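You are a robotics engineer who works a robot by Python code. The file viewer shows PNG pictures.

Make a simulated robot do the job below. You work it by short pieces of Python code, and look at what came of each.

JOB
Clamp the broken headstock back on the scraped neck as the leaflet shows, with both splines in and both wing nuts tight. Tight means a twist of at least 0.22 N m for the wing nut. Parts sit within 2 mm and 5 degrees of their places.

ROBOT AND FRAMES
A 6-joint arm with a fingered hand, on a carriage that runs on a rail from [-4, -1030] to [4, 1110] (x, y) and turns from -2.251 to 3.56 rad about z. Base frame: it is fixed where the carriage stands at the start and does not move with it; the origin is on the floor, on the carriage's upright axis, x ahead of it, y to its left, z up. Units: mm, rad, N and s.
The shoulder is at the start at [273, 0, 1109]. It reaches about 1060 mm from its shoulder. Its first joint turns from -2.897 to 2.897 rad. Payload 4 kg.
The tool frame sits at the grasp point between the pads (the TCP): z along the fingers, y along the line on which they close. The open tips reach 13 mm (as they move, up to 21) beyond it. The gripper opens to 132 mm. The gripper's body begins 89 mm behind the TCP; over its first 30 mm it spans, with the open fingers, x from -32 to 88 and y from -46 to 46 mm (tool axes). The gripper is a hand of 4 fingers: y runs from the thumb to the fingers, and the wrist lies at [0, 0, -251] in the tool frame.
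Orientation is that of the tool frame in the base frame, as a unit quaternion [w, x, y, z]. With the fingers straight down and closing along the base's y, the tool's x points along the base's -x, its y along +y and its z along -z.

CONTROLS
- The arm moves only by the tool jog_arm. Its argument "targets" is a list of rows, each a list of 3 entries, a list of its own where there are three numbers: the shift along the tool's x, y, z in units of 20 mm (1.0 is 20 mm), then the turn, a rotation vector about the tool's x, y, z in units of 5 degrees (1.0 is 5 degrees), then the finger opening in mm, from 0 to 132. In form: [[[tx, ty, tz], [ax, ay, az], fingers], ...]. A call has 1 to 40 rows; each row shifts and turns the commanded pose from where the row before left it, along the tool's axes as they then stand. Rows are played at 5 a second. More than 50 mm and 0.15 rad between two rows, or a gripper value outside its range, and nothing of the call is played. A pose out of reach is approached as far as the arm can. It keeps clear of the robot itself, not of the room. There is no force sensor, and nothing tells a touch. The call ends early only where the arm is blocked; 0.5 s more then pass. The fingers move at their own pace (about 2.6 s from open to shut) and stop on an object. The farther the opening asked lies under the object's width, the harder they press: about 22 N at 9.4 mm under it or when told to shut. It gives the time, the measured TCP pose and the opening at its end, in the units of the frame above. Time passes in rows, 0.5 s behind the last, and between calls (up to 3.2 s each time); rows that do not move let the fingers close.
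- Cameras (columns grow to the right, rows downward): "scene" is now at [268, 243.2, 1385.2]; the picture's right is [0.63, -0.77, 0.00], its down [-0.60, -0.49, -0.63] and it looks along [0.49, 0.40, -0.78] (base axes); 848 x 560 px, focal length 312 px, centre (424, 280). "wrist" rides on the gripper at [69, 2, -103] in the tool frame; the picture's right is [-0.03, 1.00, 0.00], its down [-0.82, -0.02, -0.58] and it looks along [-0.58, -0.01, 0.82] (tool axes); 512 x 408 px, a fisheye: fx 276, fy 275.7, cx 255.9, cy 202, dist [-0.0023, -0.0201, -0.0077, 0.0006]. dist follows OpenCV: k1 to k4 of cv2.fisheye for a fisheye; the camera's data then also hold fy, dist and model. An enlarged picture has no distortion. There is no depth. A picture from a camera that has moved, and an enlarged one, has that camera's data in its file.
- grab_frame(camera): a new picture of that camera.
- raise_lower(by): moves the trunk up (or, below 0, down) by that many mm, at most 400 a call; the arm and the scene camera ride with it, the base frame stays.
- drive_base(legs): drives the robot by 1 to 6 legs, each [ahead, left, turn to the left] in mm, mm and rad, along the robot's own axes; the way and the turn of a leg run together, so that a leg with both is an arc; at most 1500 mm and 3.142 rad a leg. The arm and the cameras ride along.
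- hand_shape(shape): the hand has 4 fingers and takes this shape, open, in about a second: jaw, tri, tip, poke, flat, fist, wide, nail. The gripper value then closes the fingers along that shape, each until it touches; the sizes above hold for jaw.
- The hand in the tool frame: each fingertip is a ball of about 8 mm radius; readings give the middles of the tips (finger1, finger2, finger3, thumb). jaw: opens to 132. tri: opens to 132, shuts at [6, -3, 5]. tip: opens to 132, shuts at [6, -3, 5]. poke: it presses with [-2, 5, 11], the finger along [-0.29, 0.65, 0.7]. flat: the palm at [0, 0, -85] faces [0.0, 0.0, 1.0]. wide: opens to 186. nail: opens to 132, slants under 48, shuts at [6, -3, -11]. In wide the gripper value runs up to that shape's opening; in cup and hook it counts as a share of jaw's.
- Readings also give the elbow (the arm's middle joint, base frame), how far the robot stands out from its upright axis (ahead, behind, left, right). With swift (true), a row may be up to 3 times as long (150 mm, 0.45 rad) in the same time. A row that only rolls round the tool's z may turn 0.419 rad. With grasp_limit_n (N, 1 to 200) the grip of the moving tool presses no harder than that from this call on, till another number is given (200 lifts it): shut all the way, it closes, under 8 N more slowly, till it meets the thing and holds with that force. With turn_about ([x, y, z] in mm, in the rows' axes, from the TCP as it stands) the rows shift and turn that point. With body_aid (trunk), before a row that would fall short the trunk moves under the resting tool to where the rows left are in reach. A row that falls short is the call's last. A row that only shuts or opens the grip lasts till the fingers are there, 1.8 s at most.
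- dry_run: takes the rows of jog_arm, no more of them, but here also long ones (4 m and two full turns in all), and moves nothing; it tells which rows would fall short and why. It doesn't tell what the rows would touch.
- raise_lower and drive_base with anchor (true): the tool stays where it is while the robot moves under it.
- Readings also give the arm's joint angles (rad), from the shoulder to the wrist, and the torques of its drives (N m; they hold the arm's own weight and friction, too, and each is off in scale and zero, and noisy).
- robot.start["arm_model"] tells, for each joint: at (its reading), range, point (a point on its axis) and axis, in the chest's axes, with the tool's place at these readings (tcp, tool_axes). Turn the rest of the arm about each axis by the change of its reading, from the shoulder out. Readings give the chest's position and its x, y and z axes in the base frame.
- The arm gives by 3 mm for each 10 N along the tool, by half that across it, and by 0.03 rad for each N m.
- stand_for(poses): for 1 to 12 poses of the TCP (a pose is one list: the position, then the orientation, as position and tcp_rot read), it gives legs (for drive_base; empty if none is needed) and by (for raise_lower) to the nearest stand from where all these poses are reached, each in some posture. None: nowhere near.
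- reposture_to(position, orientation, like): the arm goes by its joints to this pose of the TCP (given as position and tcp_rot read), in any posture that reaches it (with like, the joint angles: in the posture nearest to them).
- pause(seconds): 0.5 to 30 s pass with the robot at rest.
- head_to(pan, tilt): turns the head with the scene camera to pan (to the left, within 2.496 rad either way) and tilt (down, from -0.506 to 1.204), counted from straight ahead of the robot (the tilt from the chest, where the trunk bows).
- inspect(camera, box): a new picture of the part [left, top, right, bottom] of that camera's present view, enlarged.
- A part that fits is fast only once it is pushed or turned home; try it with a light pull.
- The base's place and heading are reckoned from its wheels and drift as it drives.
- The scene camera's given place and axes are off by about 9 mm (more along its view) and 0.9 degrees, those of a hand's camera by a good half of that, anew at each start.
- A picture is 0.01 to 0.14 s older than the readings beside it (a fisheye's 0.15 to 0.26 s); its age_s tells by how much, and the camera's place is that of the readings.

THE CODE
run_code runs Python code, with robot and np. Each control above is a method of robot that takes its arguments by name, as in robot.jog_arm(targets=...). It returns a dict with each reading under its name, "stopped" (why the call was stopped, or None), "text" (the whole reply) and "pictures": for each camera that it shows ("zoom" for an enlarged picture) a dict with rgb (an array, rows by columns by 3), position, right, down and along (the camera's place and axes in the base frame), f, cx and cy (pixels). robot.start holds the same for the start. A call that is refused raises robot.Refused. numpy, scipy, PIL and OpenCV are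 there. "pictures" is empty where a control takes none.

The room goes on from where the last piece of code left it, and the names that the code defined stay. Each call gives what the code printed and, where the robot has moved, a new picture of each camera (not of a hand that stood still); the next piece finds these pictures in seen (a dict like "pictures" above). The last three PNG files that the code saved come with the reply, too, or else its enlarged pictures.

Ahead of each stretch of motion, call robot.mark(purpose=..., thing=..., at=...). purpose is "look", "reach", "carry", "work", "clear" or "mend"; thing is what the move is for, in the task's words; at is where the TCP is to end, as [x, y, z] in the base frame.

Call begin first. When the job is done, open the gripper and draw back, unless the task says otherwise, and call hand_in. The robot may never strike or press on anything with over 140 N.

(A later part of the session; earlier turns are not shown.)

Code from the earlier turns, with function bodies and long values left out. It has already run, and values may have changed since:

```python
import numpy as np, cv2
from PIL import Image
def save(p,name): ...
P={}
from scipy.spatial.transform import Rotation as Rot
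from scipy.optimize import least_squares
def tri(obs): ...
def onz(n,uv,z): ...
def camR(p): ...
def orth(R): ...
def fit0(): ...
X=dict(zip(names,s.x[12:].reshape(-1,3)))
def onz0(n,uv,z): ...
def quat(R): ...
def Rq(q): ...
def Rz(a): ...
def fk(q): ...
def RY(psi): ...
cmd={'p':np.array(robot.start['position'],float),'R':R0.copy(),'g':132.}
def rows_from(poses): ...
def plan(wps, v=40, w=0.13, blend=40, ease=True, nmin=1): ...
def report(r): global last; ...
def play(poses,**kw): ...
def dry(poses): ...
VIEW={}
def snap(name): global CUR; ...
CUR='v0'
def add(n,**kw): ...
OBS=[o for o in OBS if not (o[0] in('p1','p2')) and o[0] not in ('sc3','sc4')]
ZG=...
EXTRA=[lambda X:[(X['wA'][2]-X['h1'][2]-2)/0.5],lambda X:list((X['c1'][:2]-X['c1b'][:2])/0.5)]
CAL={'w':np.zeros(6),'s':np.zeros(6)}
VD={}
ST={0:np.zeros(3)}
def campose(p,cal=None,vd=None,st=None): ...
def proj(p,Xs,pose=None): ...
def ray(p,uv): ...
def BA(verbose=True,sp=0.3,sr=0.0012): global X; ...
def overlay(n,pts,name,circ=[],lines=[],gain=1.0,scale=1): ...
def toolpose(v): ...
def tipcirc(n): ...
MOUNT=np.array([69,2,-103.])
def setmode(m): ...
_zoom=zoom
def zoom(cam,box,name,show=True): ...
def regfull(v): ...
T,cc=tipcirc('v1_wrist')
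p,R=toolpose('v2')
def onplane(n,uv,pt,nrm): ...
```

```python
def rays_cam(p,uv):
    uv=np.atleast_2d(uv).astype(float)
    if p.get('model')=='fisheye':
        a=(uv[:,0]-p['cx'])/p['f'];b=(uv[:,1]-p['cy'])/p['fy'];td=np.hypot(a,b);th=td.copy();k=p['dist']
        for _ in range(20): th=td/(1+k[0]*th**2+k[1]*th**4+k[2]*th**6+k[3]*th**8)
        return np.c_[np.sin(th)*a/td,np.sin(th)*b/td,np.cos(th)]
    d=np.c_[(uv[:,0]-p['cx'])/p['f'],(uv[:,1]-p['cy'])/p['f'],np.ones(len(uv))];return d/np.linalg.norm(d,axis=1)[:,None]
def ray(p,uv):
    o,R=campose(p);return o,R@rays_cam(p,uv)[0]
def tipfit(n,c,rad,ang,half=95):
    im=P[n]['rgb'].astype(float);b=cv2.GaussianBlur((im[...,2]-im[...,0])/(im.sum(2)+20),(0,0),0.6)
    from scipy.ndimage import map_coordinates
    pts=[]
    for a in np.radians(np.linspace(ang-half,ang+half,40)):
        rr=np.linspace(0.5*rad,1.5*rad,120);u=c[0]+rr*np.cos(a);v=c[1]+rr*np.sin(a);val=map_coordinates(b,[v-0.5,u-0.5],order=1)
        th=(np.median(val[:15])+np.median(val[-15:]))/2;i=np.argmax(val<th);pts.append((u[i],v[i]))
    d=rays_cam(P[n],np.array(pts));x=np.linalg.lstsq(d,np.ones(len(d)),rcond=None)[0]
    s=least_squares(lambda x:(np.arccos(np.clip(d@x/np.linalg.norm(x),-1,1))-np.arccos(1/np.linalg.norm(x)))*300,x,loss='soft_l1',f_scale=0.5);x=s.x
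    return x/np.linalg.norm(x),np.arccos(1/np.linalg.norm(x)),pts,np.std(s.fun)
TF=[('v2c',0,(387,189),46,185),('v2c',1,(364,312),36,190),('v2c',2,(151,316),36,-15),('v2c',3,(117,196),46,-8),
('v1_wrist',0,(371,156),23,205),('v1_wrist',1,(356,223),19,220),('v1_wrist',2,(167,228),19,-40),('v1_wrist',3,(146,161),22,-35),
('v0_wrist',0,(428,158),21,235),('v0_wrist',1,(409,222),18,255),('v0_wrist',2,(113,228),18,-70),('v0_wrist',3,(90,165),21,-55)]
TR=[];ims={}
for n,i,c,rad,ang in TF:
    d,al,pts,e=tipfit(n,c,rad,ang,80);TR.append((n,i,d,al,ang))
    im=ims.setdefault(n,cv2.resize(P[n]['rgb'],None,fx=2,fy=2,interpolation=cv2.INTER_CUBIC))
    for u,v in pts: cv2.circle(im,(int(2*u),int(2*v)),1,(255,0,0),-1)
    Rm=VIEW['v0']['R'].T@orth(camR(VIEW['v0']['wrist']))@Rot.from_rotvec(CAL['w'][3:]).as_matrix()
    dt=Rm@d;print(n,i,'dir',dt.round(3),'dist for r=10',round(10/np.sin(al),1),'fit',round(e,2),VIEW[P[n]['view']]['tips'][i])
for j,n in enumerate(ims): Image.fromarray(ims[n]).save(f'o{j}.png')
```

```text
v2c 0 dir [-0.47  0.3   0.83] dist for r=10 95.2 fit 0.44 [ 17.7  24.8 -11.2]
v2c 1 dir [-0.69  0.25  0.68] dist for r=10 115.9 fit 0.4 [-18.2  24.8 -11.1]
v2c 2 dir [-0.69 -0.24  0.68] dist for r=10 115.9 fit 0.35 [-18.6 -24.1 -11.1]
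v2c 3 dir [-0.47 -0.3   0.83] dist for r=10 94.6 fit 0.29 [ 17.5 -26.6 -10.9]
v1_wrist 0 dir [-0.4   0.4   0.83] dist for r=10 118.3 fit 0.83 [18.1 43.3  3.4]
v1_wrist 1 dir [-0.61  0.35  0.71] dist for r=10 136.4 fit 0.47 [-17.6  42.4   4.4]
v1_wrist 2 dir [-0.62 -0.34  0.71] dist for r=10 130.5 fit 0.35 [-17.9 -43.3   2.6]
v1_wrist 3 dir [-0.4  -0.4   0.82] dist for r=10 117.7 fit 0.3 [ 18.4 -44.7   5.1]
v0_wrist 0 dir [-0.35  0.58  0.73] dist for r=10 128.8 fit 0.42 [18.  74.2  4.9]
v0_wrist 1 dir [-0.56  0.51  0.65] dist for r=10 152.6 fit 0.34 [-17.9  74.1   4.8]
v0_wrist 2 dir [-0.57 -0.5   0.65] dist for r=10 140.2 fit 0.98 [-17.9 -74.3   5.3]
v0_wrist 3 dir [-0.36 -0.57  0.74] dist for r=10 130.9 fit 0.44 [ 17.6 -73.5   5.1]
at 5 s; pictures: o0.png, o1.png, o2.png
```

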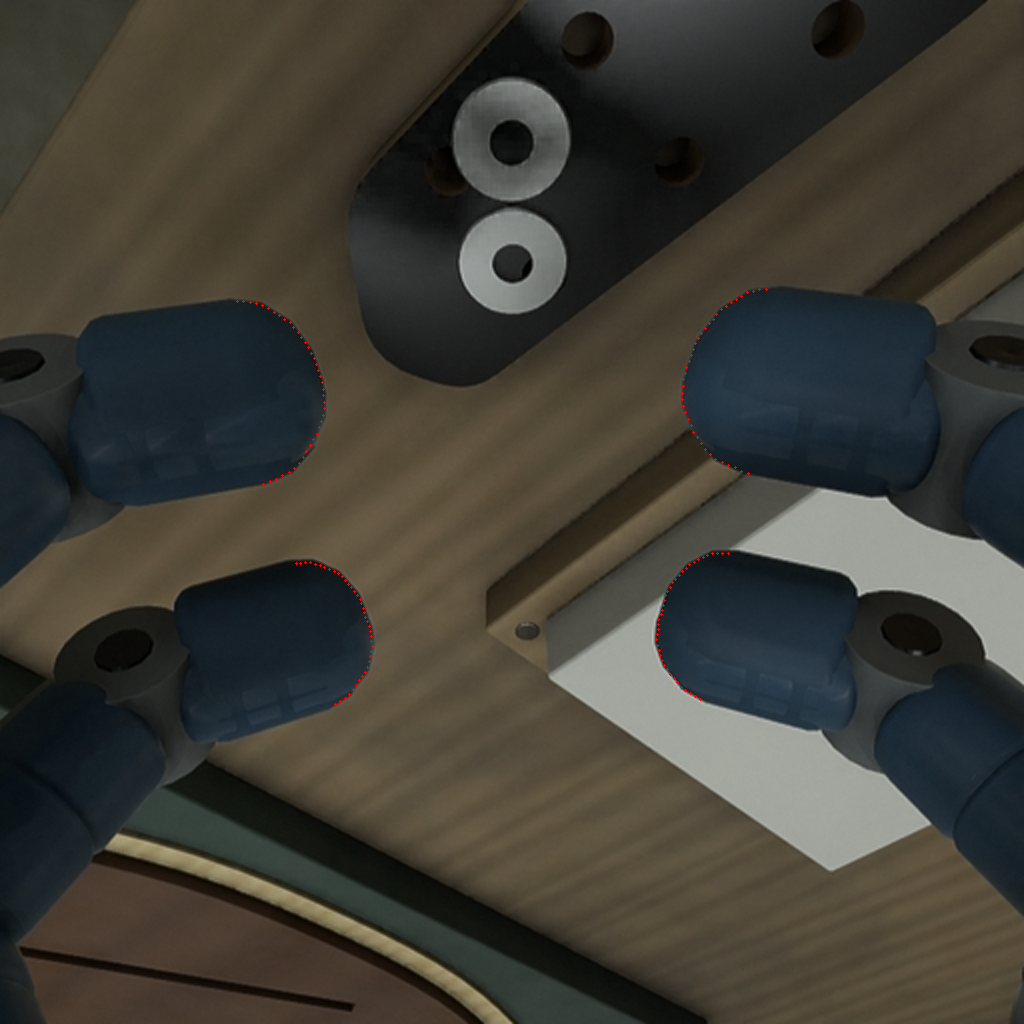

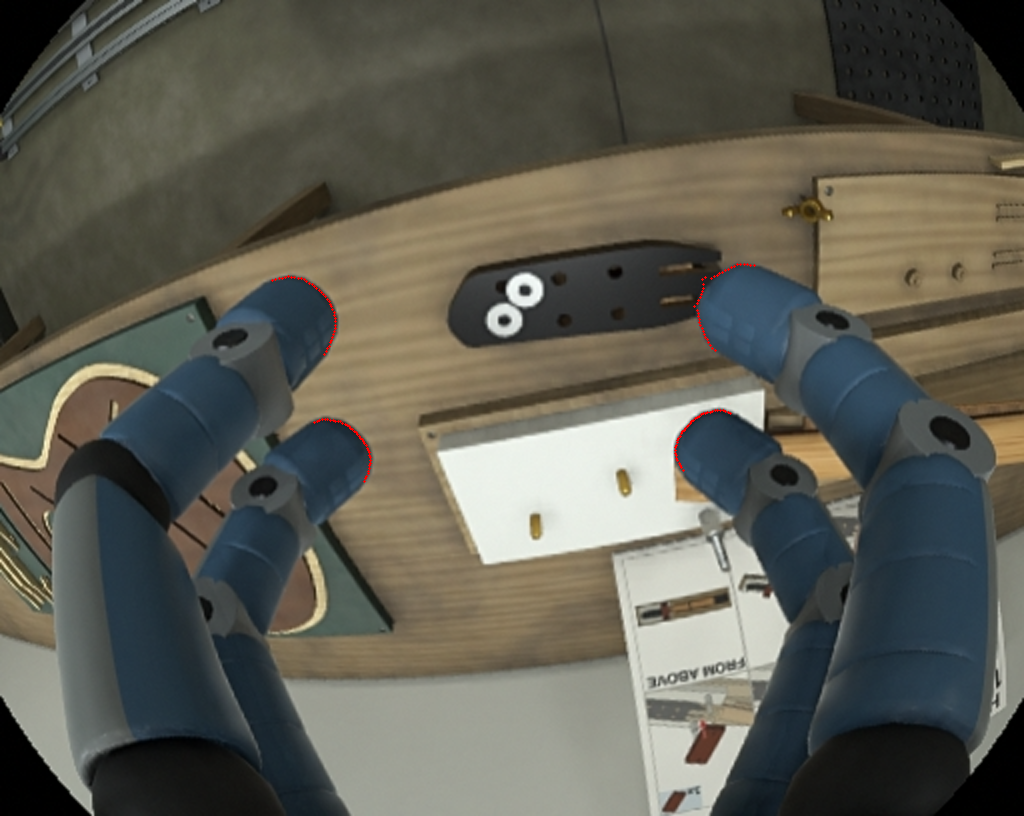

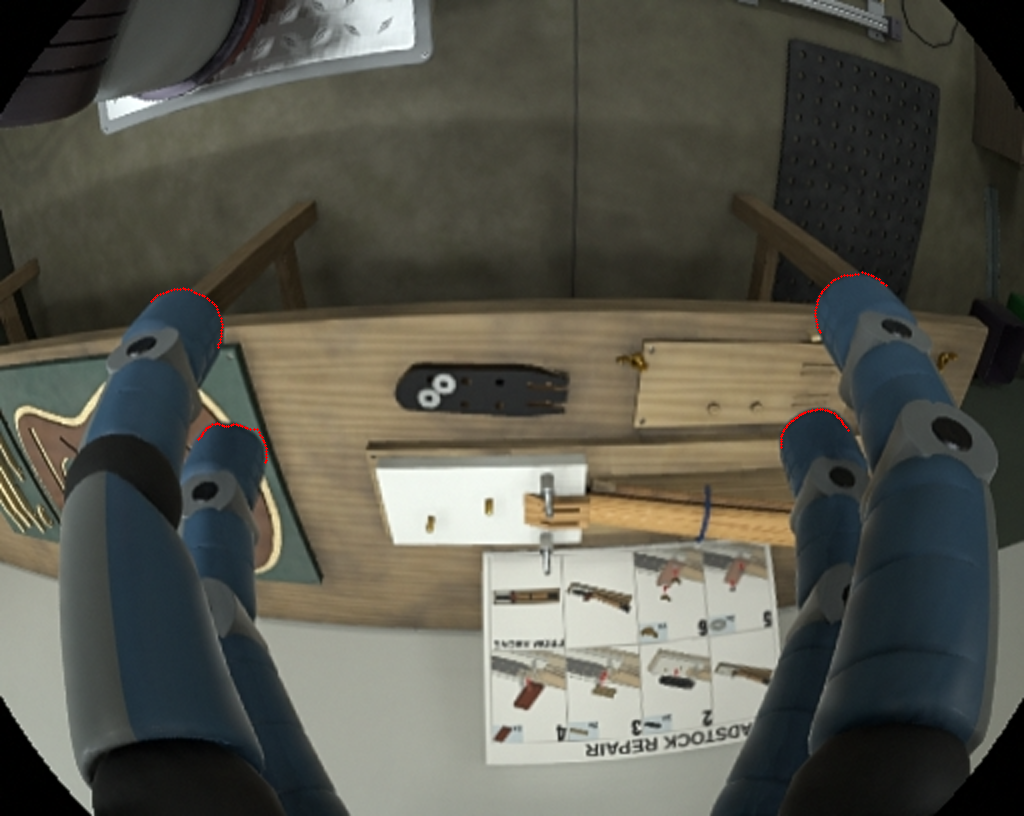

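```python
for n in ['v2c','v1_wrist','v0_wrist']:
    T_=[t for t in TR if t[0]==n];sg=np.array([[1,1],[-1,1],[-1,-1],[1,-1]])
    def f(x):
        r=[]
        for _,i,d,al,ang in T_:
            v=np.array([18*sg[i,0]-x[0],x[3]*sg[i,1]-x[1],x[2]]);r+=list((v/np.linalg.norm(v)-Rm@d)*100)
        return r
    s=least_squares(f,[65,0,90,30]);print(n,'cam x,y',s.x[:2],'H',s.x[2].round(1),'half',s.x[3].round(1),'res',np.abs(s.fun).max().round(2),'r',[round(float(np.linalg.norm([18*sg[i,0]-s.x[0],s.x[3],s.x[2]])*np.sin(al)),1) for _,i,d,al,_ in T_])
```

```text
v2c cam x,y [62.87 -0.55] H 79.8 half 28.9 res 0.66 r [10.1, 10.1, 10.1, 10.2]
v1_wrist cam x,y [63.18 -0.34] H 93.4 half 45.5 res 0.36 r [9.6, 9.7, 10.1, 9.6]
v0_wrist cam x,y [62.39 -1.01] H 91.9 half 72.0 res 0.28 r [9.7, 9.3, 10.1, 9.5]
at 5 s; pictures: none, as the robot has not moved
```

```python
MOUNT=np.array([62.8,-0.5,-92.5]);setmode('B');CAL['w'][:3]=0
WPRI=np.array([0.4,0.7,1.5])
def BA(verbose=True,sp=0.5,sr=0.003,show=None):
    cnt={}
    for k,n,uv in OBS: cnt.setdefault(k,set()).add((P[n]['view'],P[n]['cam']))
    nm=[k for k in cnt if len(cnt[k])>1];ob=[o for o in OBS if o[0] in nm]
    views=sorted({P[o[1]]['view'] for o in ob if P[o[1]]['cam']=='wrist'});sts=[k for k in ST if k]
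    pics=sorted({o[1] for o in ob});byp={n:[o for o in ob if o[1]==n] for n in pics}
    X0=np.array([X[k] if k in X else tri([(n,uv) for kk,n,uv in ob if kk==k])[0] for k in nm])
    def unpack(x):
        cal={'w':x[:6],'s':x[6:12]};i=12;vd={v:x[i+6*j:i+6*j+6] for j,v in enumerate(views)};i+=6*len(views)
        st={0:np.zeros(3)};st.update({k:x[i+3*j:i+3*j+3] for j,k in enumerate(sts)});i+=3*len(sts)
        return cal,vd,st,dict(zip(nm,x[i:].reshape(-1,3)))
    def res(x,det=False):
        cal,vd,st,Xx=unpack(x);r=[];D=[]
        for n in pics:
            e=proj(P[n],np.array([Xx[o[0]] for o in byp[n]]),campose(P[n],cal,vd,st))-np.array([o[2] for o in byp[n]])
            r+=list(e.ravel()/1.3)
            if det: D+=[(o[0],n,ee) for o,ee in zip(byp[n],e)]
        r+=list(cal['w'][:3]/WPRI)+list(cal['w'][3:]/0.008)+list(cal['s'][:3]/[5,5,12])+list(cal['s'][3:]/0.011)
        for v in views: r+=list(vd[v][:3]/sp)+list(vd[v][3:]/sr)
        for k in sts: r+=list(st[k]/[5,10,0.01])
        for g in ZG:
            g=[a for a in g if a in Xx]
            for a in g[1:]: r.append((Xx[a][2]-Xx[g[0]][2])/0.2)
        for f in EXTRA: r+=f(Xx)
        return D if det else np.array(r)
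    x=np.r_[CAL['w'],CAL['s'],np.concatenate([VD.get(v,np.zeros(6)) for v in views]),np.concatenate([ST[k] for k in sts]) if sts else [],X0.ravel()]
    s=least_squares(res,x,loss='soft_l1',f_scale=2,x_scale='jac',max_nfev=30);cal,vd,st,Xx=unpack(s.x)
    CAL.update(cal);VD.update(vd);ST.update(st);X.update(Xx)
    cov=np.linalg.pinv(s.jac.T@s.jac);sd=np.sqrt(np.diag(cov));SD=unpack(sd)
    print('cost',round(s.cost,1),'n',len(s.fun),'wrist',cal['w'][:3],np.degrees(cal['w'][3:]),'+-',SD[0]['w'][:3],np.degrees(SD[0]['w'][3:]),'\nscene',cal['s'][:3],np.degrees(cal['s'][3:]))
    if verbose:
        for v in views: print(' ',v,vd[v][:3],np.degrees(vd[v][3:]))
        for k in (show or nm): print(' ',k,Xx[k],SD[3][k])
    for k in sts: print(' st',k,st[k][:2],np.degrees(st[k][2]))
    print('big:',[(k,n,np.round(e,1).tolist()) for k,n,e in res(s.x,True) if np.linalg.norm(e)>3])
BA()
```

```text
cost 23.5 n 238 wrist [ 0.07 -0.23 -0.55] [0.24 0.04 0.06] +- [0.4  0.69 1.43] [0.15 0.16 0.31] 
scene [ 7.15 -1.6  -6.19] [0.57 0.52 0.32]
  v0 [ 0.07 -0.07  0.18] [ 0.03 -0.14 -0.13]
  v1 [-0.33  0.09 -0.38] [-0.02  0.22  0.3 ]
  v2 [0.2  0.02 0.16] [-0.01 -0.04 -0.13]
  wA [694.52 203.16 896.42] [0.97 1.05 1.59]
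  wB [712.24 185.36 896.43] [0.98 1.07 1.59]
  h1 [695.09 262.03 894.42] [1.11 1.08 1.58]
  h2 [725.24 259.8  894.41] [1.15 1.11 1.59]
  h3 [692.34 226.   894.45] [1.01 1.05 1.59]
  h4 [722.42 223.61 894.43] [1.09 1.1  1.59]
  sF [808.86 311.11 979.52] [1.41 1.32 1.66]
  sB [909.46 310.74 979.52] [1.72 1.67 1.67]
  n1 [833.3  284.41 917.91] [1.37 1.36 1.72]
  n2 [887.36 283.91 917.91] [1.52 1.54 1.74]
  sc1 [663.35 421.   888.3 ] [1.74 1.26 1.88]
  sc2 [755.71 420.67 888.29] [2.   1.35 1.89]
  pg1 [724.48 494.58 913.07] [7.29 4.29 7.8 ]
  pg2 [724.72 547.75 913.07] [7.37 5.12 7.8 ]
  nutL [662.1  828.33 903.58] [ 8.59 12.89 10.85]
  c1 [794.17 355.73 917.89] [1.56 1.32 1.72]
  c2 [925.6  355.38 917.9 ] [1.98 1.71 1.74]
  c1b [794.16 355.39 896.57] [1.59 1.35 1.81]
  tc [627.81 935.68 877.43] [ 7.5  14.26 10.61]
  lf [982.58 225.9  884.59] [5.23 1.89 4.36]
  p1 [842.33 243.53 942.32] [2.24 1.37 2.31]
  p2 [871.91 171.53 942.33] [2.31 1.5  2.32]
  c3 [924.77 115.32 917.91] [1.64 1.7  1.74]
  c4 [792.62 116.21 917.9 ] [1.24 1.35 1.73]
  js [792.5  108.92 896.09] [1.62 1.54 2.29]
  s1a [698.01 291.13 894.4 ] [1.21 1.12 1.59]
  s1b [704.27 290.59 894.41] [1.21 1.13 1.59]
  s2a [720.65 289.3  894.43] [1.23 1.14 1.59]
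  s2b [727.2  288.91 894.42] [1.24 1.15 1.59]
big: []
at 5 s; pictures: none, as the robot has not moved
```

```python
Rw=RY(-45);tp=X['wB']-Rw[:,0]*18;tp[2]=900.
robot.mark(purpose='reach',thing='washer lying on the headstock',at=[float(tp[0]),float(tp[1]),891.])
r=play(plan([(tp+[0,0,25],Rw,36),(tp,Rw,36)],v=20,blend=15));print(r['fingertips'])
def snap2(n): snap(n);regfull(n)
snap2('v3')
def box_at(cam,Xp,half):
    u=proj(P[CUR+'_'+cam],Xp)[0];a=1 if cam=='wrist' else 1.5;W,H=(512,408) if cam=='wrist' else (848,560)
    return [max(0,u[0]-half*a),max(0,u[1]-half),min(W,u[0]+half*a),min(H,u[1]+half)]
def zat(cam,Xp,half,name,show=True): return zoom(cam,box_at(cam,Xp,half),name,show)
zat('wrist',X['wB'],95,'v3a');zat('scene',X['wB'],30,'v3s')
```

```text
t 7.1 stop None pos [725.7 173.3 902.1] err [0.73 0.67 2.1 ] roterr(deg) [-0.17  0.19  0.23] grip 35.1
  q [-0.367, 0.546, 0.0, 2.046, -0.003, 0.553, -0.419] tau [0.04, -22.27, 0.0, -5.61, -0.04, -0.02, 0.01] chest [271.7, 0.1, 1109.4]
[[18.4, 26.3, -10.9], [-17.5, 25.6, -11.0], [-18.3, -25.5, -10.6], [17.5, -26.6, -10.9]]
at 7 s; pictures: scene, wrist, v3a.png, v3s.png
```

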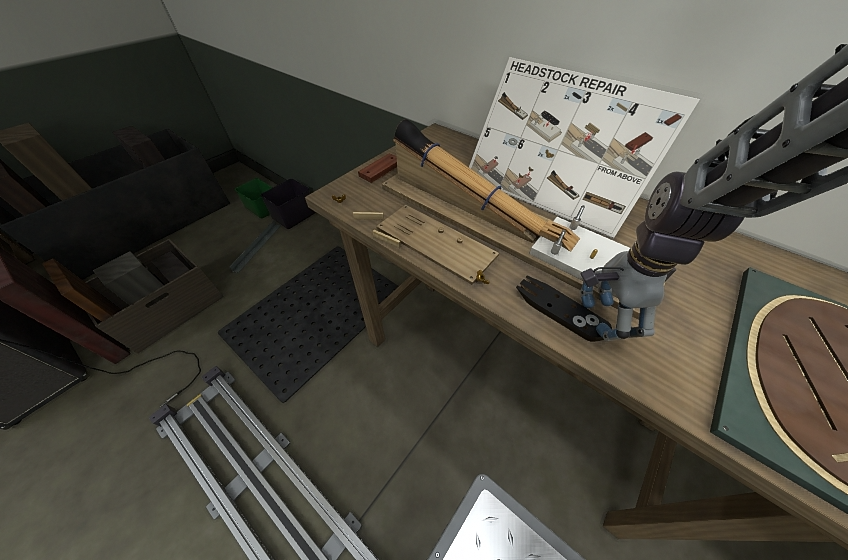

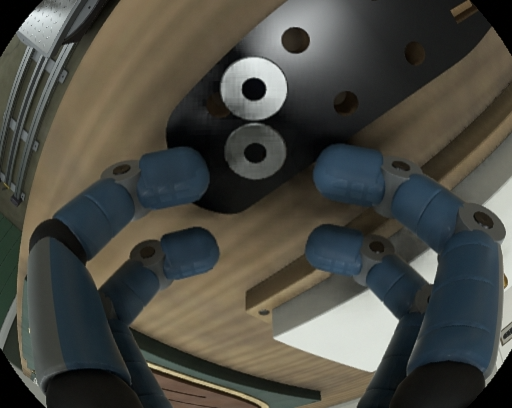

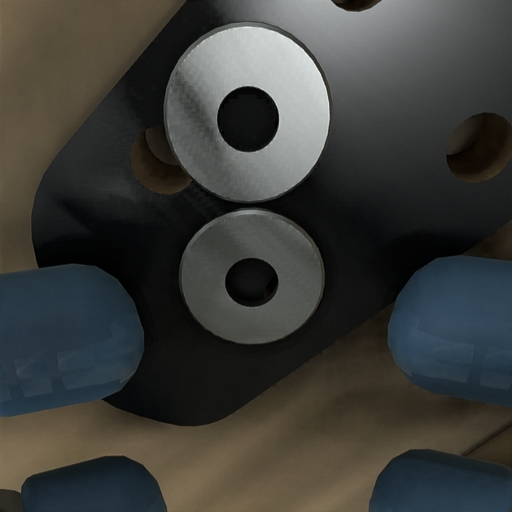

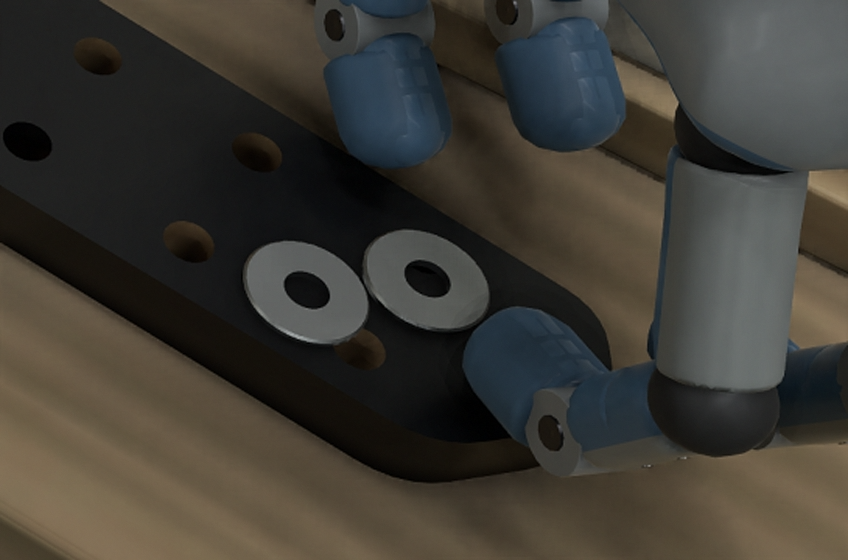

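```python
def refine_circle(n,ctr,rad,nrm=(0,0,1),sign=0,w=0.9,arc=None):
    # image point of the centre of a circle of known radius near ctr, from its edge
    from scipy.ndimage import map_coordinates
    g=cv2.GaussianBlur(P[n]['rgb'].astype(float).mean(2),(0,0),1.0);c=np.array(ctr,float);nrm=np.array(nrm,float)/np.linalg.norm(nrm)
    a=np.cross(nrm,[0,1,0.01]);a/=np.linalg.norm(a);b=np.cross(nrm,a);t=np.linspace(0,2*np.pi,90,endpoint=False)
    U=np.outer(np.cos(t),a)+np.outer(np.sin(t),b)
    for it in range(3):
        rr=np.linspace(rad-w,rad+w,61);E=[];Wt=[]
        for u in U:
            uv=proj(P[n],c+np.outer(rr,u));val=map_coordinates(g,[uv[:,1]-0.5,uv[:,0]-0.5],order=1,mode='nearest');d=np.gradient(val);d=np.abs(d) if sign==0 else sign*d
            E.append(rr[np.argmax(d)]);Wt.append(min(max(d.max(),0),0.5))
        E=np.array(E);Wt=np.array(Wt)/max(Wt)
        s=least_squares(lambda x:Wt*(x[0]*np.cos(t)+x[1]*np.sin(t)+x[2]-E),[0,0,rad],loss='cauchy',f_scale=0.05);c=c+s.x[0]*a+s.x[1]*b
    return tuple(proj(P[n],c)[0]),s.x[2],c
zat('wrist',X['js'],45,'v3b');zoom('wrist',[270,10,440,130],'v3c')
add('v3a',wA=(248,120),wB=(251.5,282.5))
add('v3s',wA=(306.5,290),wB=(427,278.5),h4=(256,152),h3=(188,242),h2=(98,56),h1=(27,141))
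BA(show=['wA','wB','h1'])
p,R=toolpose('v3');print('washer in tool',R.T@(X['wB']-p))
print(refine_circle('v3a',X['wB'],4.5),refine_circle('v3a',X['wA'],4.5))
```

```text
cost 25.3 n 260 wrist [ 0.06 -0.23 -0.52] [ 0.23 -0.01  0.02] +- [0.4  0.69 1.43] [0.14 0.15 0.3 ] 
scene [ 7.2  -2.15 -5.98] [0.48 0.55 0.28]
  v0 [ 0.12 -0.04  0.13] [ 0.02 -0.12 -0.13]
  v1 [-0.38  0.04 -0.32] [-0.03  0.22  0.3 ]
  v2 [ 0.11 -0.28  0.36] [-0.02 -0.06 -0.12]
  v3 [ 0.09  0.32 -0.19] [ 0.   -0.   -0.01]
  wA [694.26 202.69 896.77] [0.82 0.93 1.53]
  wB [712.02 184.86 896.79] [0.82 0.95 1.54]
  h1 [694.84 261.5  894.74] [0.98 0.96 1.53]
big: []
washer in tool [17.7  -1.69  5.14]
((np.float64(251.7966296059156), np.float64(283.03728100916396)), np.float64(4.425044334252556), array([712.19, 184.7 , 896.79])) ((np.float64(248.1975415831603), np.float64(120.14236739108071)), np.float64(4.425459933972846), array([694.24, 202.72, 896.77]))
at 7 s; pictures: v3b.png, v3c.png
```

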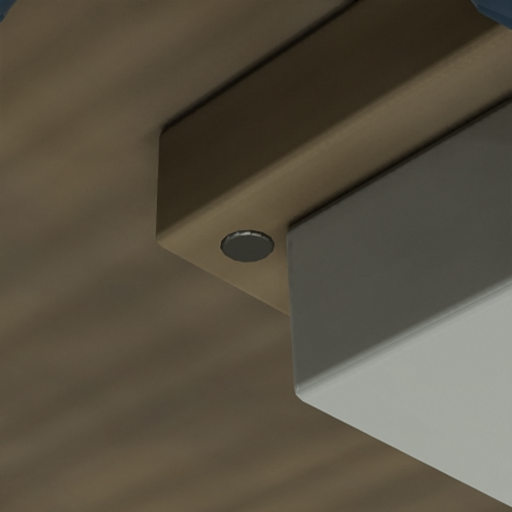

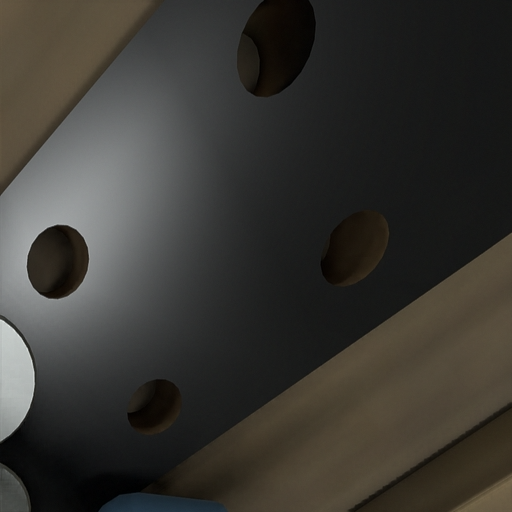

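```python
add('v3b',js=(247,246),c4=(297,396));add('v3c',h3=(58,262),h4=(154,407),h2=(355,249))
tp=cmd['p']+cmd['R']@np.array([-0.3,-1.6,11.0])
r=play(plan([(tp,cmd['R'],32)],v=5,nmin=3));print(r['fingertips'])
snap2('v4');zat('wrist',X['wB'],95,'v4a');zat('scene',X['wB'],24,'v4s')
_,rad,c=refine_circle('v4a',X['wB'],4.5,w=1.5);p,R=toolpose('v4');print(rad,c,R.T@(c-p))
```

```text
t 8.4 stop None pos [724.4 172.  891.4] err [0.35 0.71 2.4 ] roterr(deg) [-0.12  0.3   0.23] grip 29.2
  q [-0.365, 0.562, 0.0, 2.053, -0.002, 0.531, -0.424] tau [-0.16, -19.77, -0.05, -5.36, 0.04, -0.22, -0.04] chest [271.6, 0.0, 1109.4]
[[18.0, 19.1, -13.2], [-18.2, 20.3, -12.2], [-17.6, -19.7, -12.8], [17.7, -21.1, -13.3]]
4.412453886250124 [712.17 184.51 896.79] [17.5   0.24 -5.35]
at 8 s; pictures: scene, wrist, v4a.png, v4s.png
```

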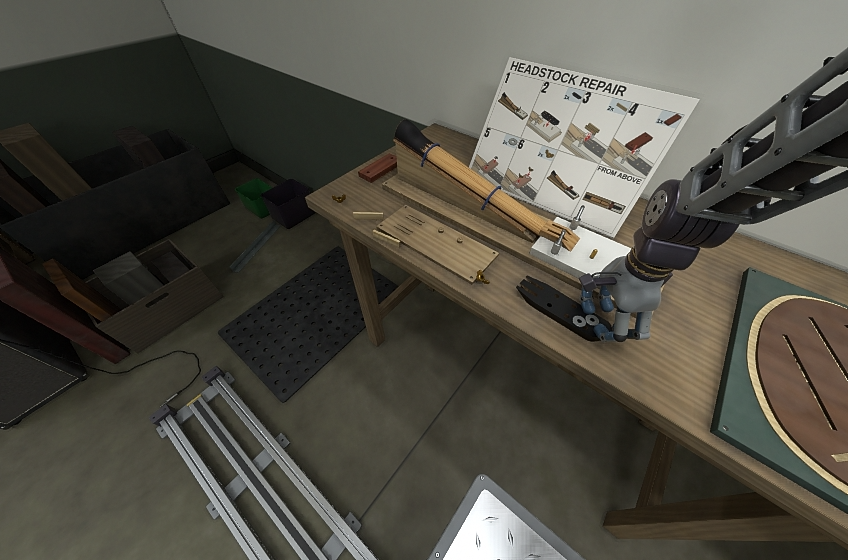

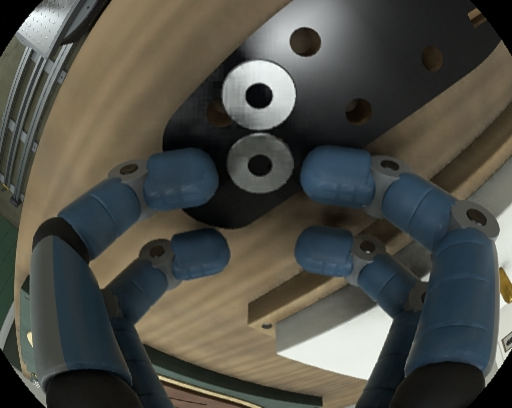

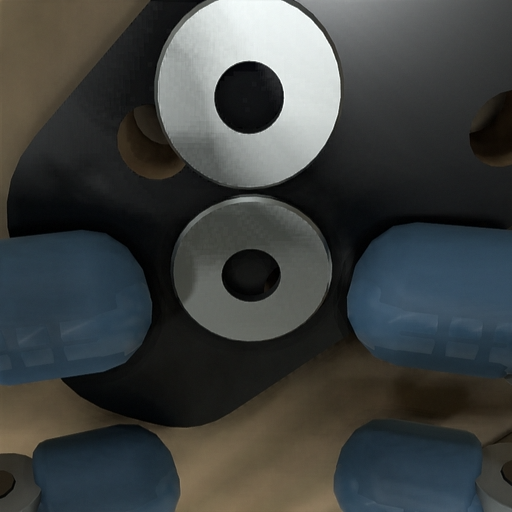

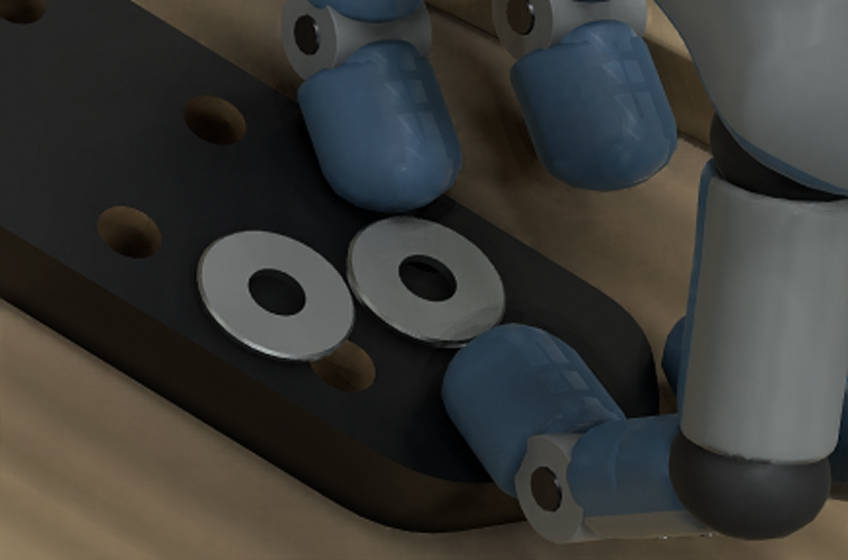

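```python
r=play([(cmd['p'],cmd['R'],0)],grasp_limit_n=5);print(r['fingertips'])
snap2('v5');zat('wrist',X['wB'],95,'v5a');zat('scene',X['wB'],24,'v5s')
```

```text
t 9.1 stop None pos [724.5 172.2 891.3] err [0.45 0.91 2.3 ] roterr(deg) [-0.12  0.3   0.23] grip 21.5
  q [-0.365, 0.562, 0.0, 2.053, 0.0, 0.531, -0.424] tau [-0.07, -20.32, -0.07, -4.86, -0.09, -0.12, 0.04] chest [271.6, 0.1, 1109.4]
[[18.1, 16.3, -13.5], [-18.7, 16.7, -12.7], [-17.9, -15.6, -12.7], [18.7, -18.5, -13.0]]
at 9 s; pictures: scene, wrist, v5a.png, v5s.png
```

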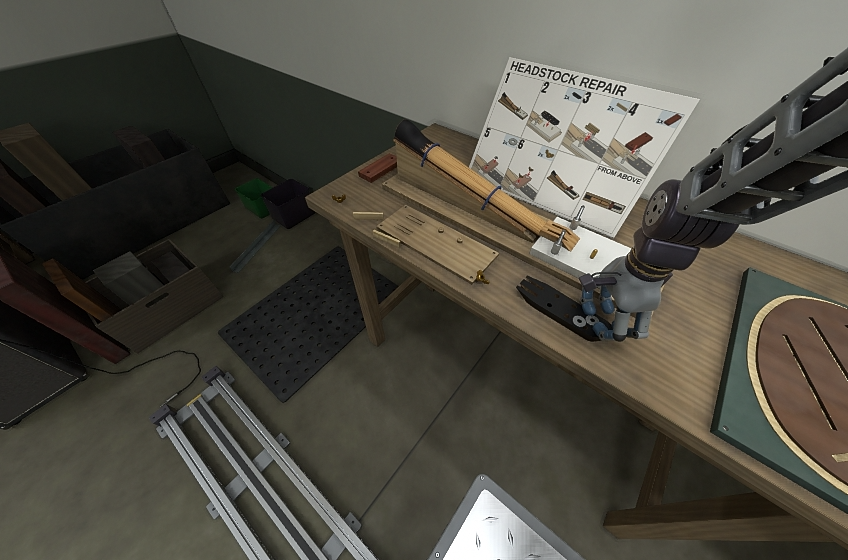

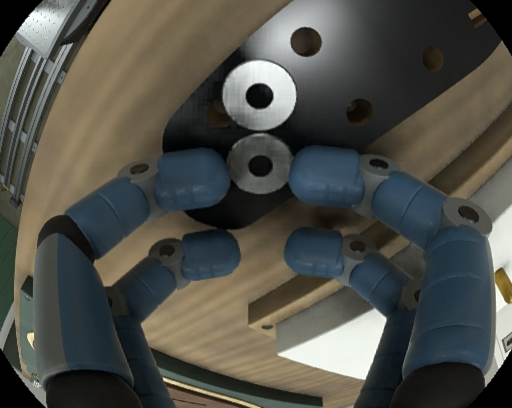

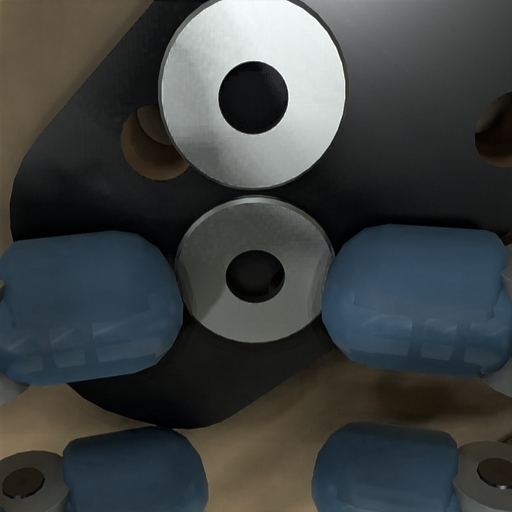

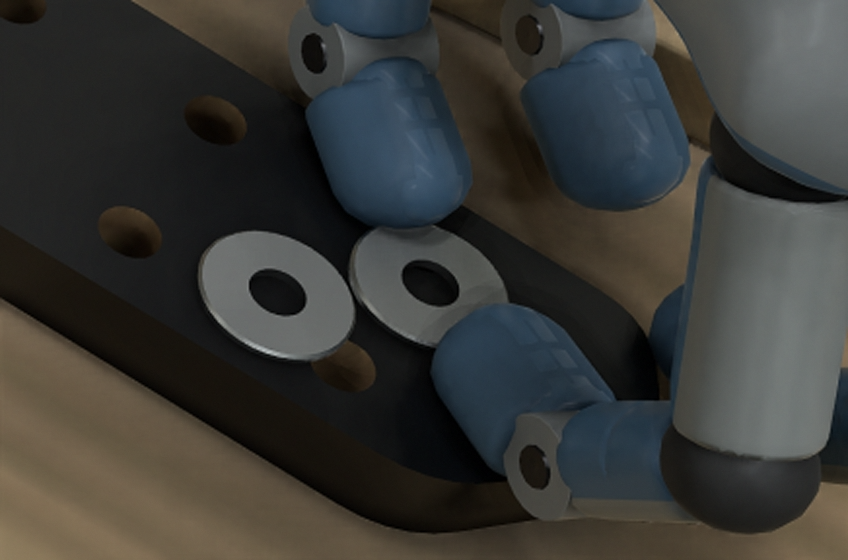

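```python
robot.mark(purpose='carry',thing='washer that covers the pin hole',at=[724.,171.,921.])
p0=cmd['p'].copy()
r=play([(p0+[0,0,h],cmd['R'],0) for h in (4,12,20,28,32)]);print(r['fingertips'])
snap2('v6');zoom('wrist',[185,90,335,240],'v6a');zat('scene',X['wB']+[0,0,25],26,'v6s')
```

```text
t 10.4 stop None pos [725.3 169.2 920.6] err [ 1.25 -2.09 -0.4 ] roterr(deg) [-0.11  0.04  0.23] grip 14.0
  q [-0.363, 0.504, 0.0, 2.046, -0.003, 0.595, -0.424] tau [-0.16, -21.06, -0.1, -6.44, -0.08, 0.12, 0.04] chest [271.7, 0.1, 1109.4]
[[18.1, 16.1, -10.6], [-18.7, 11.5, -13.0], [-18.4, -11.3, -13.0], [18.0, -15.8, -10.8]]
at 10 s; pictures: scene, wrist, v6a.png, v6s.png
```

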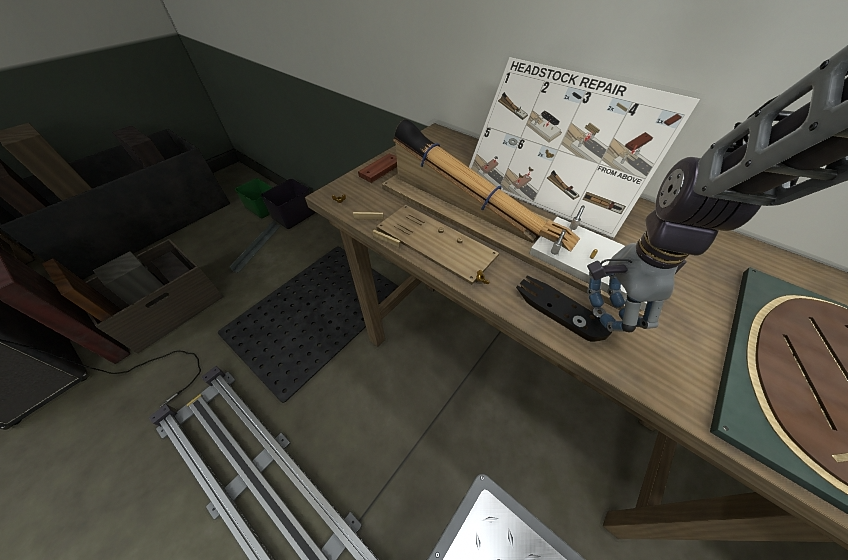

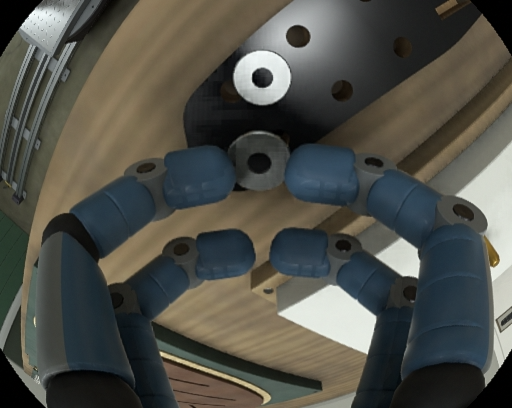

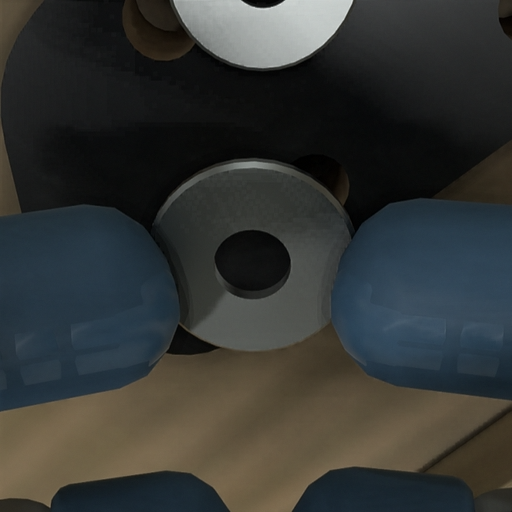

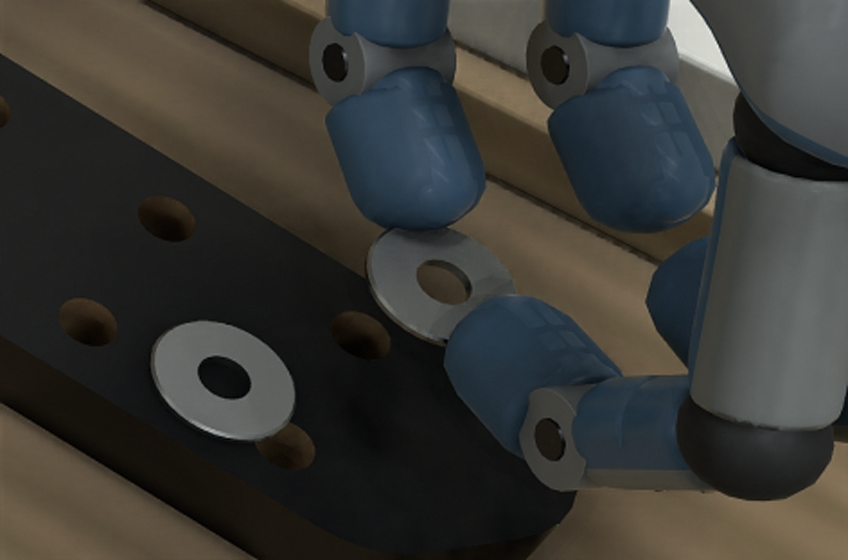

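```python
add('v3b',jb=(161,131));add('v2d',jb=(36,78));add('v1e',jb=(137,63))
add('v4a',wA=(249,97.5),wB=(251,275.5))
zoom('wrist',[220,10,440,130],'v6b',False)
for k,rad in (('wA',4.42),('h3',4.95),('h4',4.95),('h2',4.95)):
    uv,rr,c=refine_circle('v6b',X[k],rad,w=1.5);print(k,uv,rr,c-X[k]);add('v6b',**{k:uv})
BA(show=['wA','h1','jb','js','c4'])
def fit_ring(n,c0,radii,nrm=(0,0,1),w=0.5,free_tilt=True,masks=None,draw=None):
    # pose of concentric circles (list of (r,dz)) from edges
    from scipy.ndimage import map_coordinates
    g=cv2.GaussianBlur(P[n]['rgb'].astype(float).mean(2),(0,0),0.8);x=np.r_[c0,0,0];o,Rc=campose(P[n])
    nrm=np.array(nrm,float)/np.linalg.norm(nrm);a=np.cross([0,1,0.001],nrm);a/=np.linalg.norm(a);B=np.c_[a,np.cross(nrm,a),nrm];t=np.linspace(0,2*np.pi,120,endpoint=False)
    for it in range(4):
        Rr=B@Rot.from_rotvec([x[3],x[4],0]).as_matrix();D=[]
        for j,(rad,dz) in enumerate(radii):
            for tt in t:
                u=Rr@np.array([np.cos(tt),np.sin(tt),0]);rr=np.linspace(rad-w,rad+w,41);uv=proj(P[n],x[:3]+Rr[:,2]*dz+np.outer(rr,u))
                if masks and not masks(j,uv[20]): continue
                val=map_coordinates(g,[uv[:,1]-0.5,uv[:,0]-0.5],order=1,mode='nearest');d=np.abs(np.gradient(val));i=np.argmax(d)
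                if 0<i<40: D.append((j,uv[i]))
        dirs=rays_cam(P[n],np.array([d[1] for d in D]))@Rc.T;J=np.array([d[0] for d in D]);RR=np.array(radii)[J]
        def f(x):
            Rr=B@Rot.from_rotvec([x[3],x[4],0]).as_matrix();nn=Rr[:,2];cc=x[:3]+np.outer(RR[:,1],nn)
            Y=o+dirs*(((cc-o)@nn)/(dirs@nn))[:,None];return np.r_[(np.linalg.norm(Y-cc,axis=1)-RR[:,0])/0.05,x[3:]/(0.2 if free_tilt else 1e-4)]
        s=least_squares(f,x,loss='cauchy');x=s.x
    nn=(B@Rot.from_rotvec([x[3],x[4],0]).as_matrix())[:,2]
    if draw: overlay(n,[x[:3]],draw,[(x[:3]+nn*dz,rad,nn) for rad,dz in radii],scale=2,gain=1.4)
    return x[:3],nn,np.median(np.abs(s.fun))*0.05
print('outer top radius',refine_circle('v4a',X['wA'],11.6,w=0.5)[1],refine_circle('v3a',X['wA'],11.6,w=0.5)[1])
p,R=toolpose('v6');c0=onplane('v6a',(253,264),p+R[:,2]*-4.5,R[:,2])
c,nn,e=fit_ring('v6a',c0,[(4.42,0),(11.5,0)],w=0.4,masks=lambda j,uv:j==0 or 185<uv[0]<325,draw='o1');print(R.T@(c-p),R.T@nn,e)
print('green corner',onz('v0_scene',(748,268),895),'hs tip',onz('b2',(752,470),894.7))
```

```text
wA (np.float64(77.61135850580784), np.float64(341.80189187818416)) 4.465223307874702 [ 1.07 -1.15  0.  ]
h3 (np.float64(141.60285404669793), np.float64(252.62151572886523)) 5.0657951510274986 [ 0.94 -0.49  0.  ]
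h4 (np.float64(211.25389978046073), np.float64(358.8726946870665)) 5.0579322700756935 [ 1.71 -0.44  0.  ]
h2 (np.float64(353.40576420020176), np.float64(242.78948324280685)) 5.107558324435539 [1.67 0.55 0.  ]
cost 33.3 n 300 wrist [-0.   -0.23 -0.55] [ 0.18 -0.02  0.07] +- [0.39 0.69 1.43] [0.12 0.14 0.3 ] 
scene [ 7.54 -1.98 -5.39] [0.56 0.61 0.26]
  v0 [ 0.28 -0.08  0.04] [-0.   -0.15 -0.1 ]
  v1 [-0.44  0.04 -0.08] [-0.03  0.16  0.33]
  v2 [ 0.04 -0.33  1.31] [ 0.02 -0.12 -0.07]
  v3 [ 0.37 -0.04 -0.29] [ 0.1   0.03 -0.07]
  v4 [ 0.33 -0.09  0.09] [ 0.01  0.01 -0.01]
  v6 [-0.78  0.61 -0.73] [-0.07  0.03 -0.01]
  wA [694.29 202.6  898.36] [0.77 0.86 1.41]
  h1 [694.81 261.28 896.4 ] [0.93 0.89 1.41]
  jb [782.64 101.44 881.33] [1.13 1.25 1.75]
  js [791.91 108.78 898.22] [1.11 1.18 1.64]
  c4 [792.02 116.11 920.08] [1.01 1.11 1.51]
big: []
outer top radius 11.467984245043294 11.501546224001913
[17.55 -0.36 -3.89] [ 0.03 -0.04 -1.  ] 0.03810102663386816
green corner [1055.54  -29.96  895.  ] hs tip [711.4  147.33 894.7 ]
at 10 s; pictures: o1.png
```

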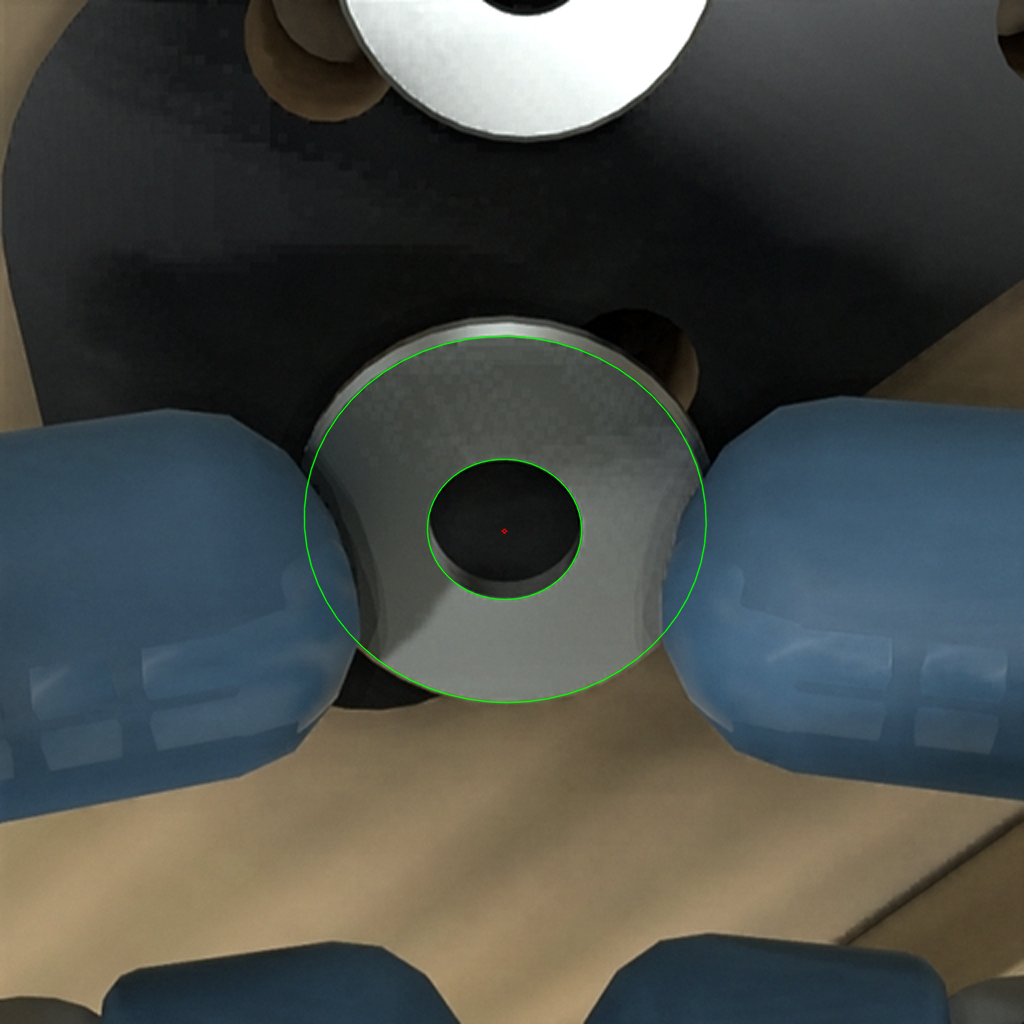

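```python
Rh=RY(-90)
robot.mark(purpose='carry',thing='washer that covers the pin hole',at=[690.,92.,878.])
r=play(plan([([692,98,912],RY(-82),0),([690,92,892],Rh,0)],v=22,w=0.13,blend=12)+[(np.array([690,92,z]),Rh,0) for z in (885.,880.,877.)]);print(r['fingertips'])
snap2('v7');zoom('wrist',[185,90,335,240],'v7a');zat('scene',np.array([690,110,882]),26,'v7s')
```

```text
t 12.9 stop None pos [690.7  92.5 877.2] err [0.7 0.5 0.2] roterr(deg) [ 0.16 -0.16 -0.16] grip 13.2
  q [-0.218, 0.515, 0.0, 2.224, 0.003, 0.403, 0.216] tau [-0.57, -20.17, 0.08, -4.44, 0.06, 0.11, 0.0] chest [271.7, 0.1, 1109.4]
[[17.5, 16.1, -9.6], [-18.7, 11.5, -13.0], [-18.4, -11.3, -13.0], [18.0, -15.8, -10.8]]
at 13 s; pictures: scene, wrist, v7a.png, v7s.png
```

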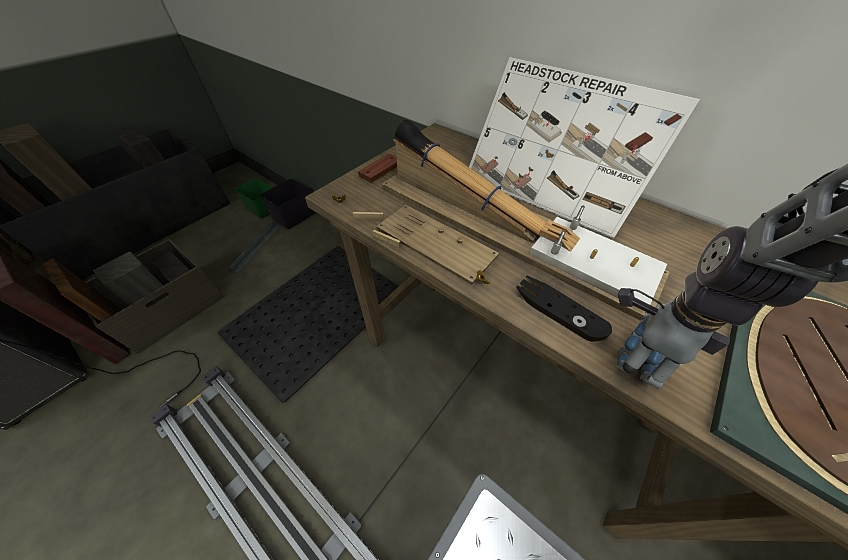

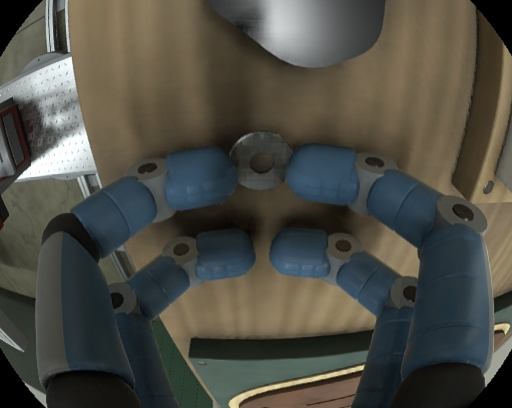

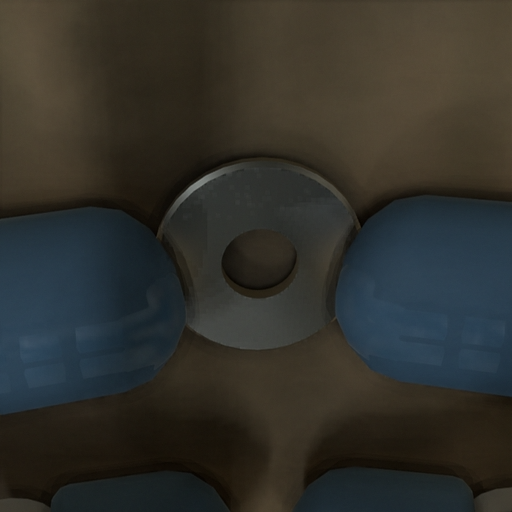

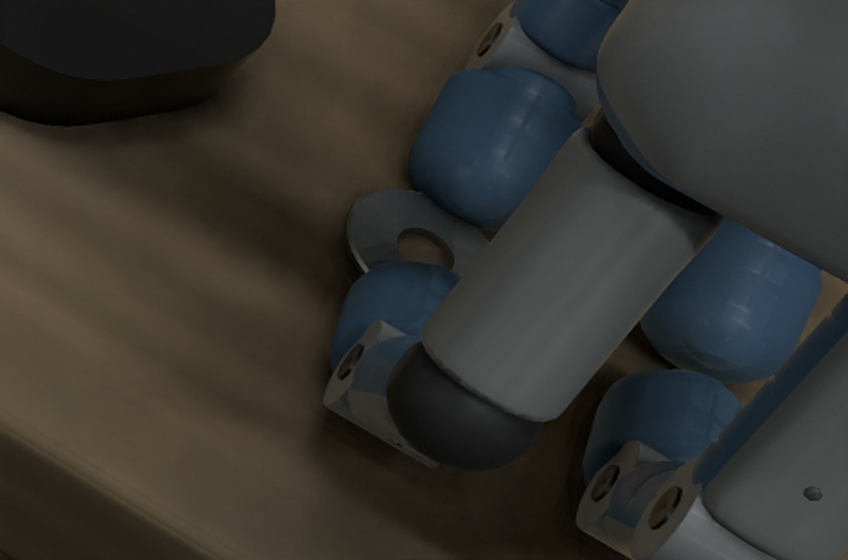

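```python
robot.mark(purpose='clear',thing='washer laid aside',at=[698.,150.,950.])
p0=cmd['p'].copy()
r=play([(p0,Rh,38)]+[(p0+[0,0,4],Rh,38)]+[(p0+[0,0,14],Rh,42)]+[(np.array(p,float),Rh,g) for p,g in (([691,98,912],52),([694,116,934],62),([698,142,947],72),([700,160,950],80))],grasp_limit_n=200)
snap2('v8');zoom('wrist',[170,20,350,200],'v8a');zat('wrist',np.array([690,110,882]),45,'v8b');zat('scene',np.array([690,110,882]),30,'v8s')
```

```text
t 16.0 stop None pos [699.6 160.5 949.5] err [-0.4  0.5 -0.5] roterr(deg) [ 0.   -0.16 -0.16] grip 86.6
  q [-0.36, 0.407, 0.0, 2.11, -0.002, 0.623, 0.361] tau [0.38, -19.05, -0.13, -6.21, 0.03, 0.03, -0.03] chest [271.7, 0.1, 1109.3]
at 16 s; pictures: scene, wrist, v8a.png, v8b.png, v8s.png
```

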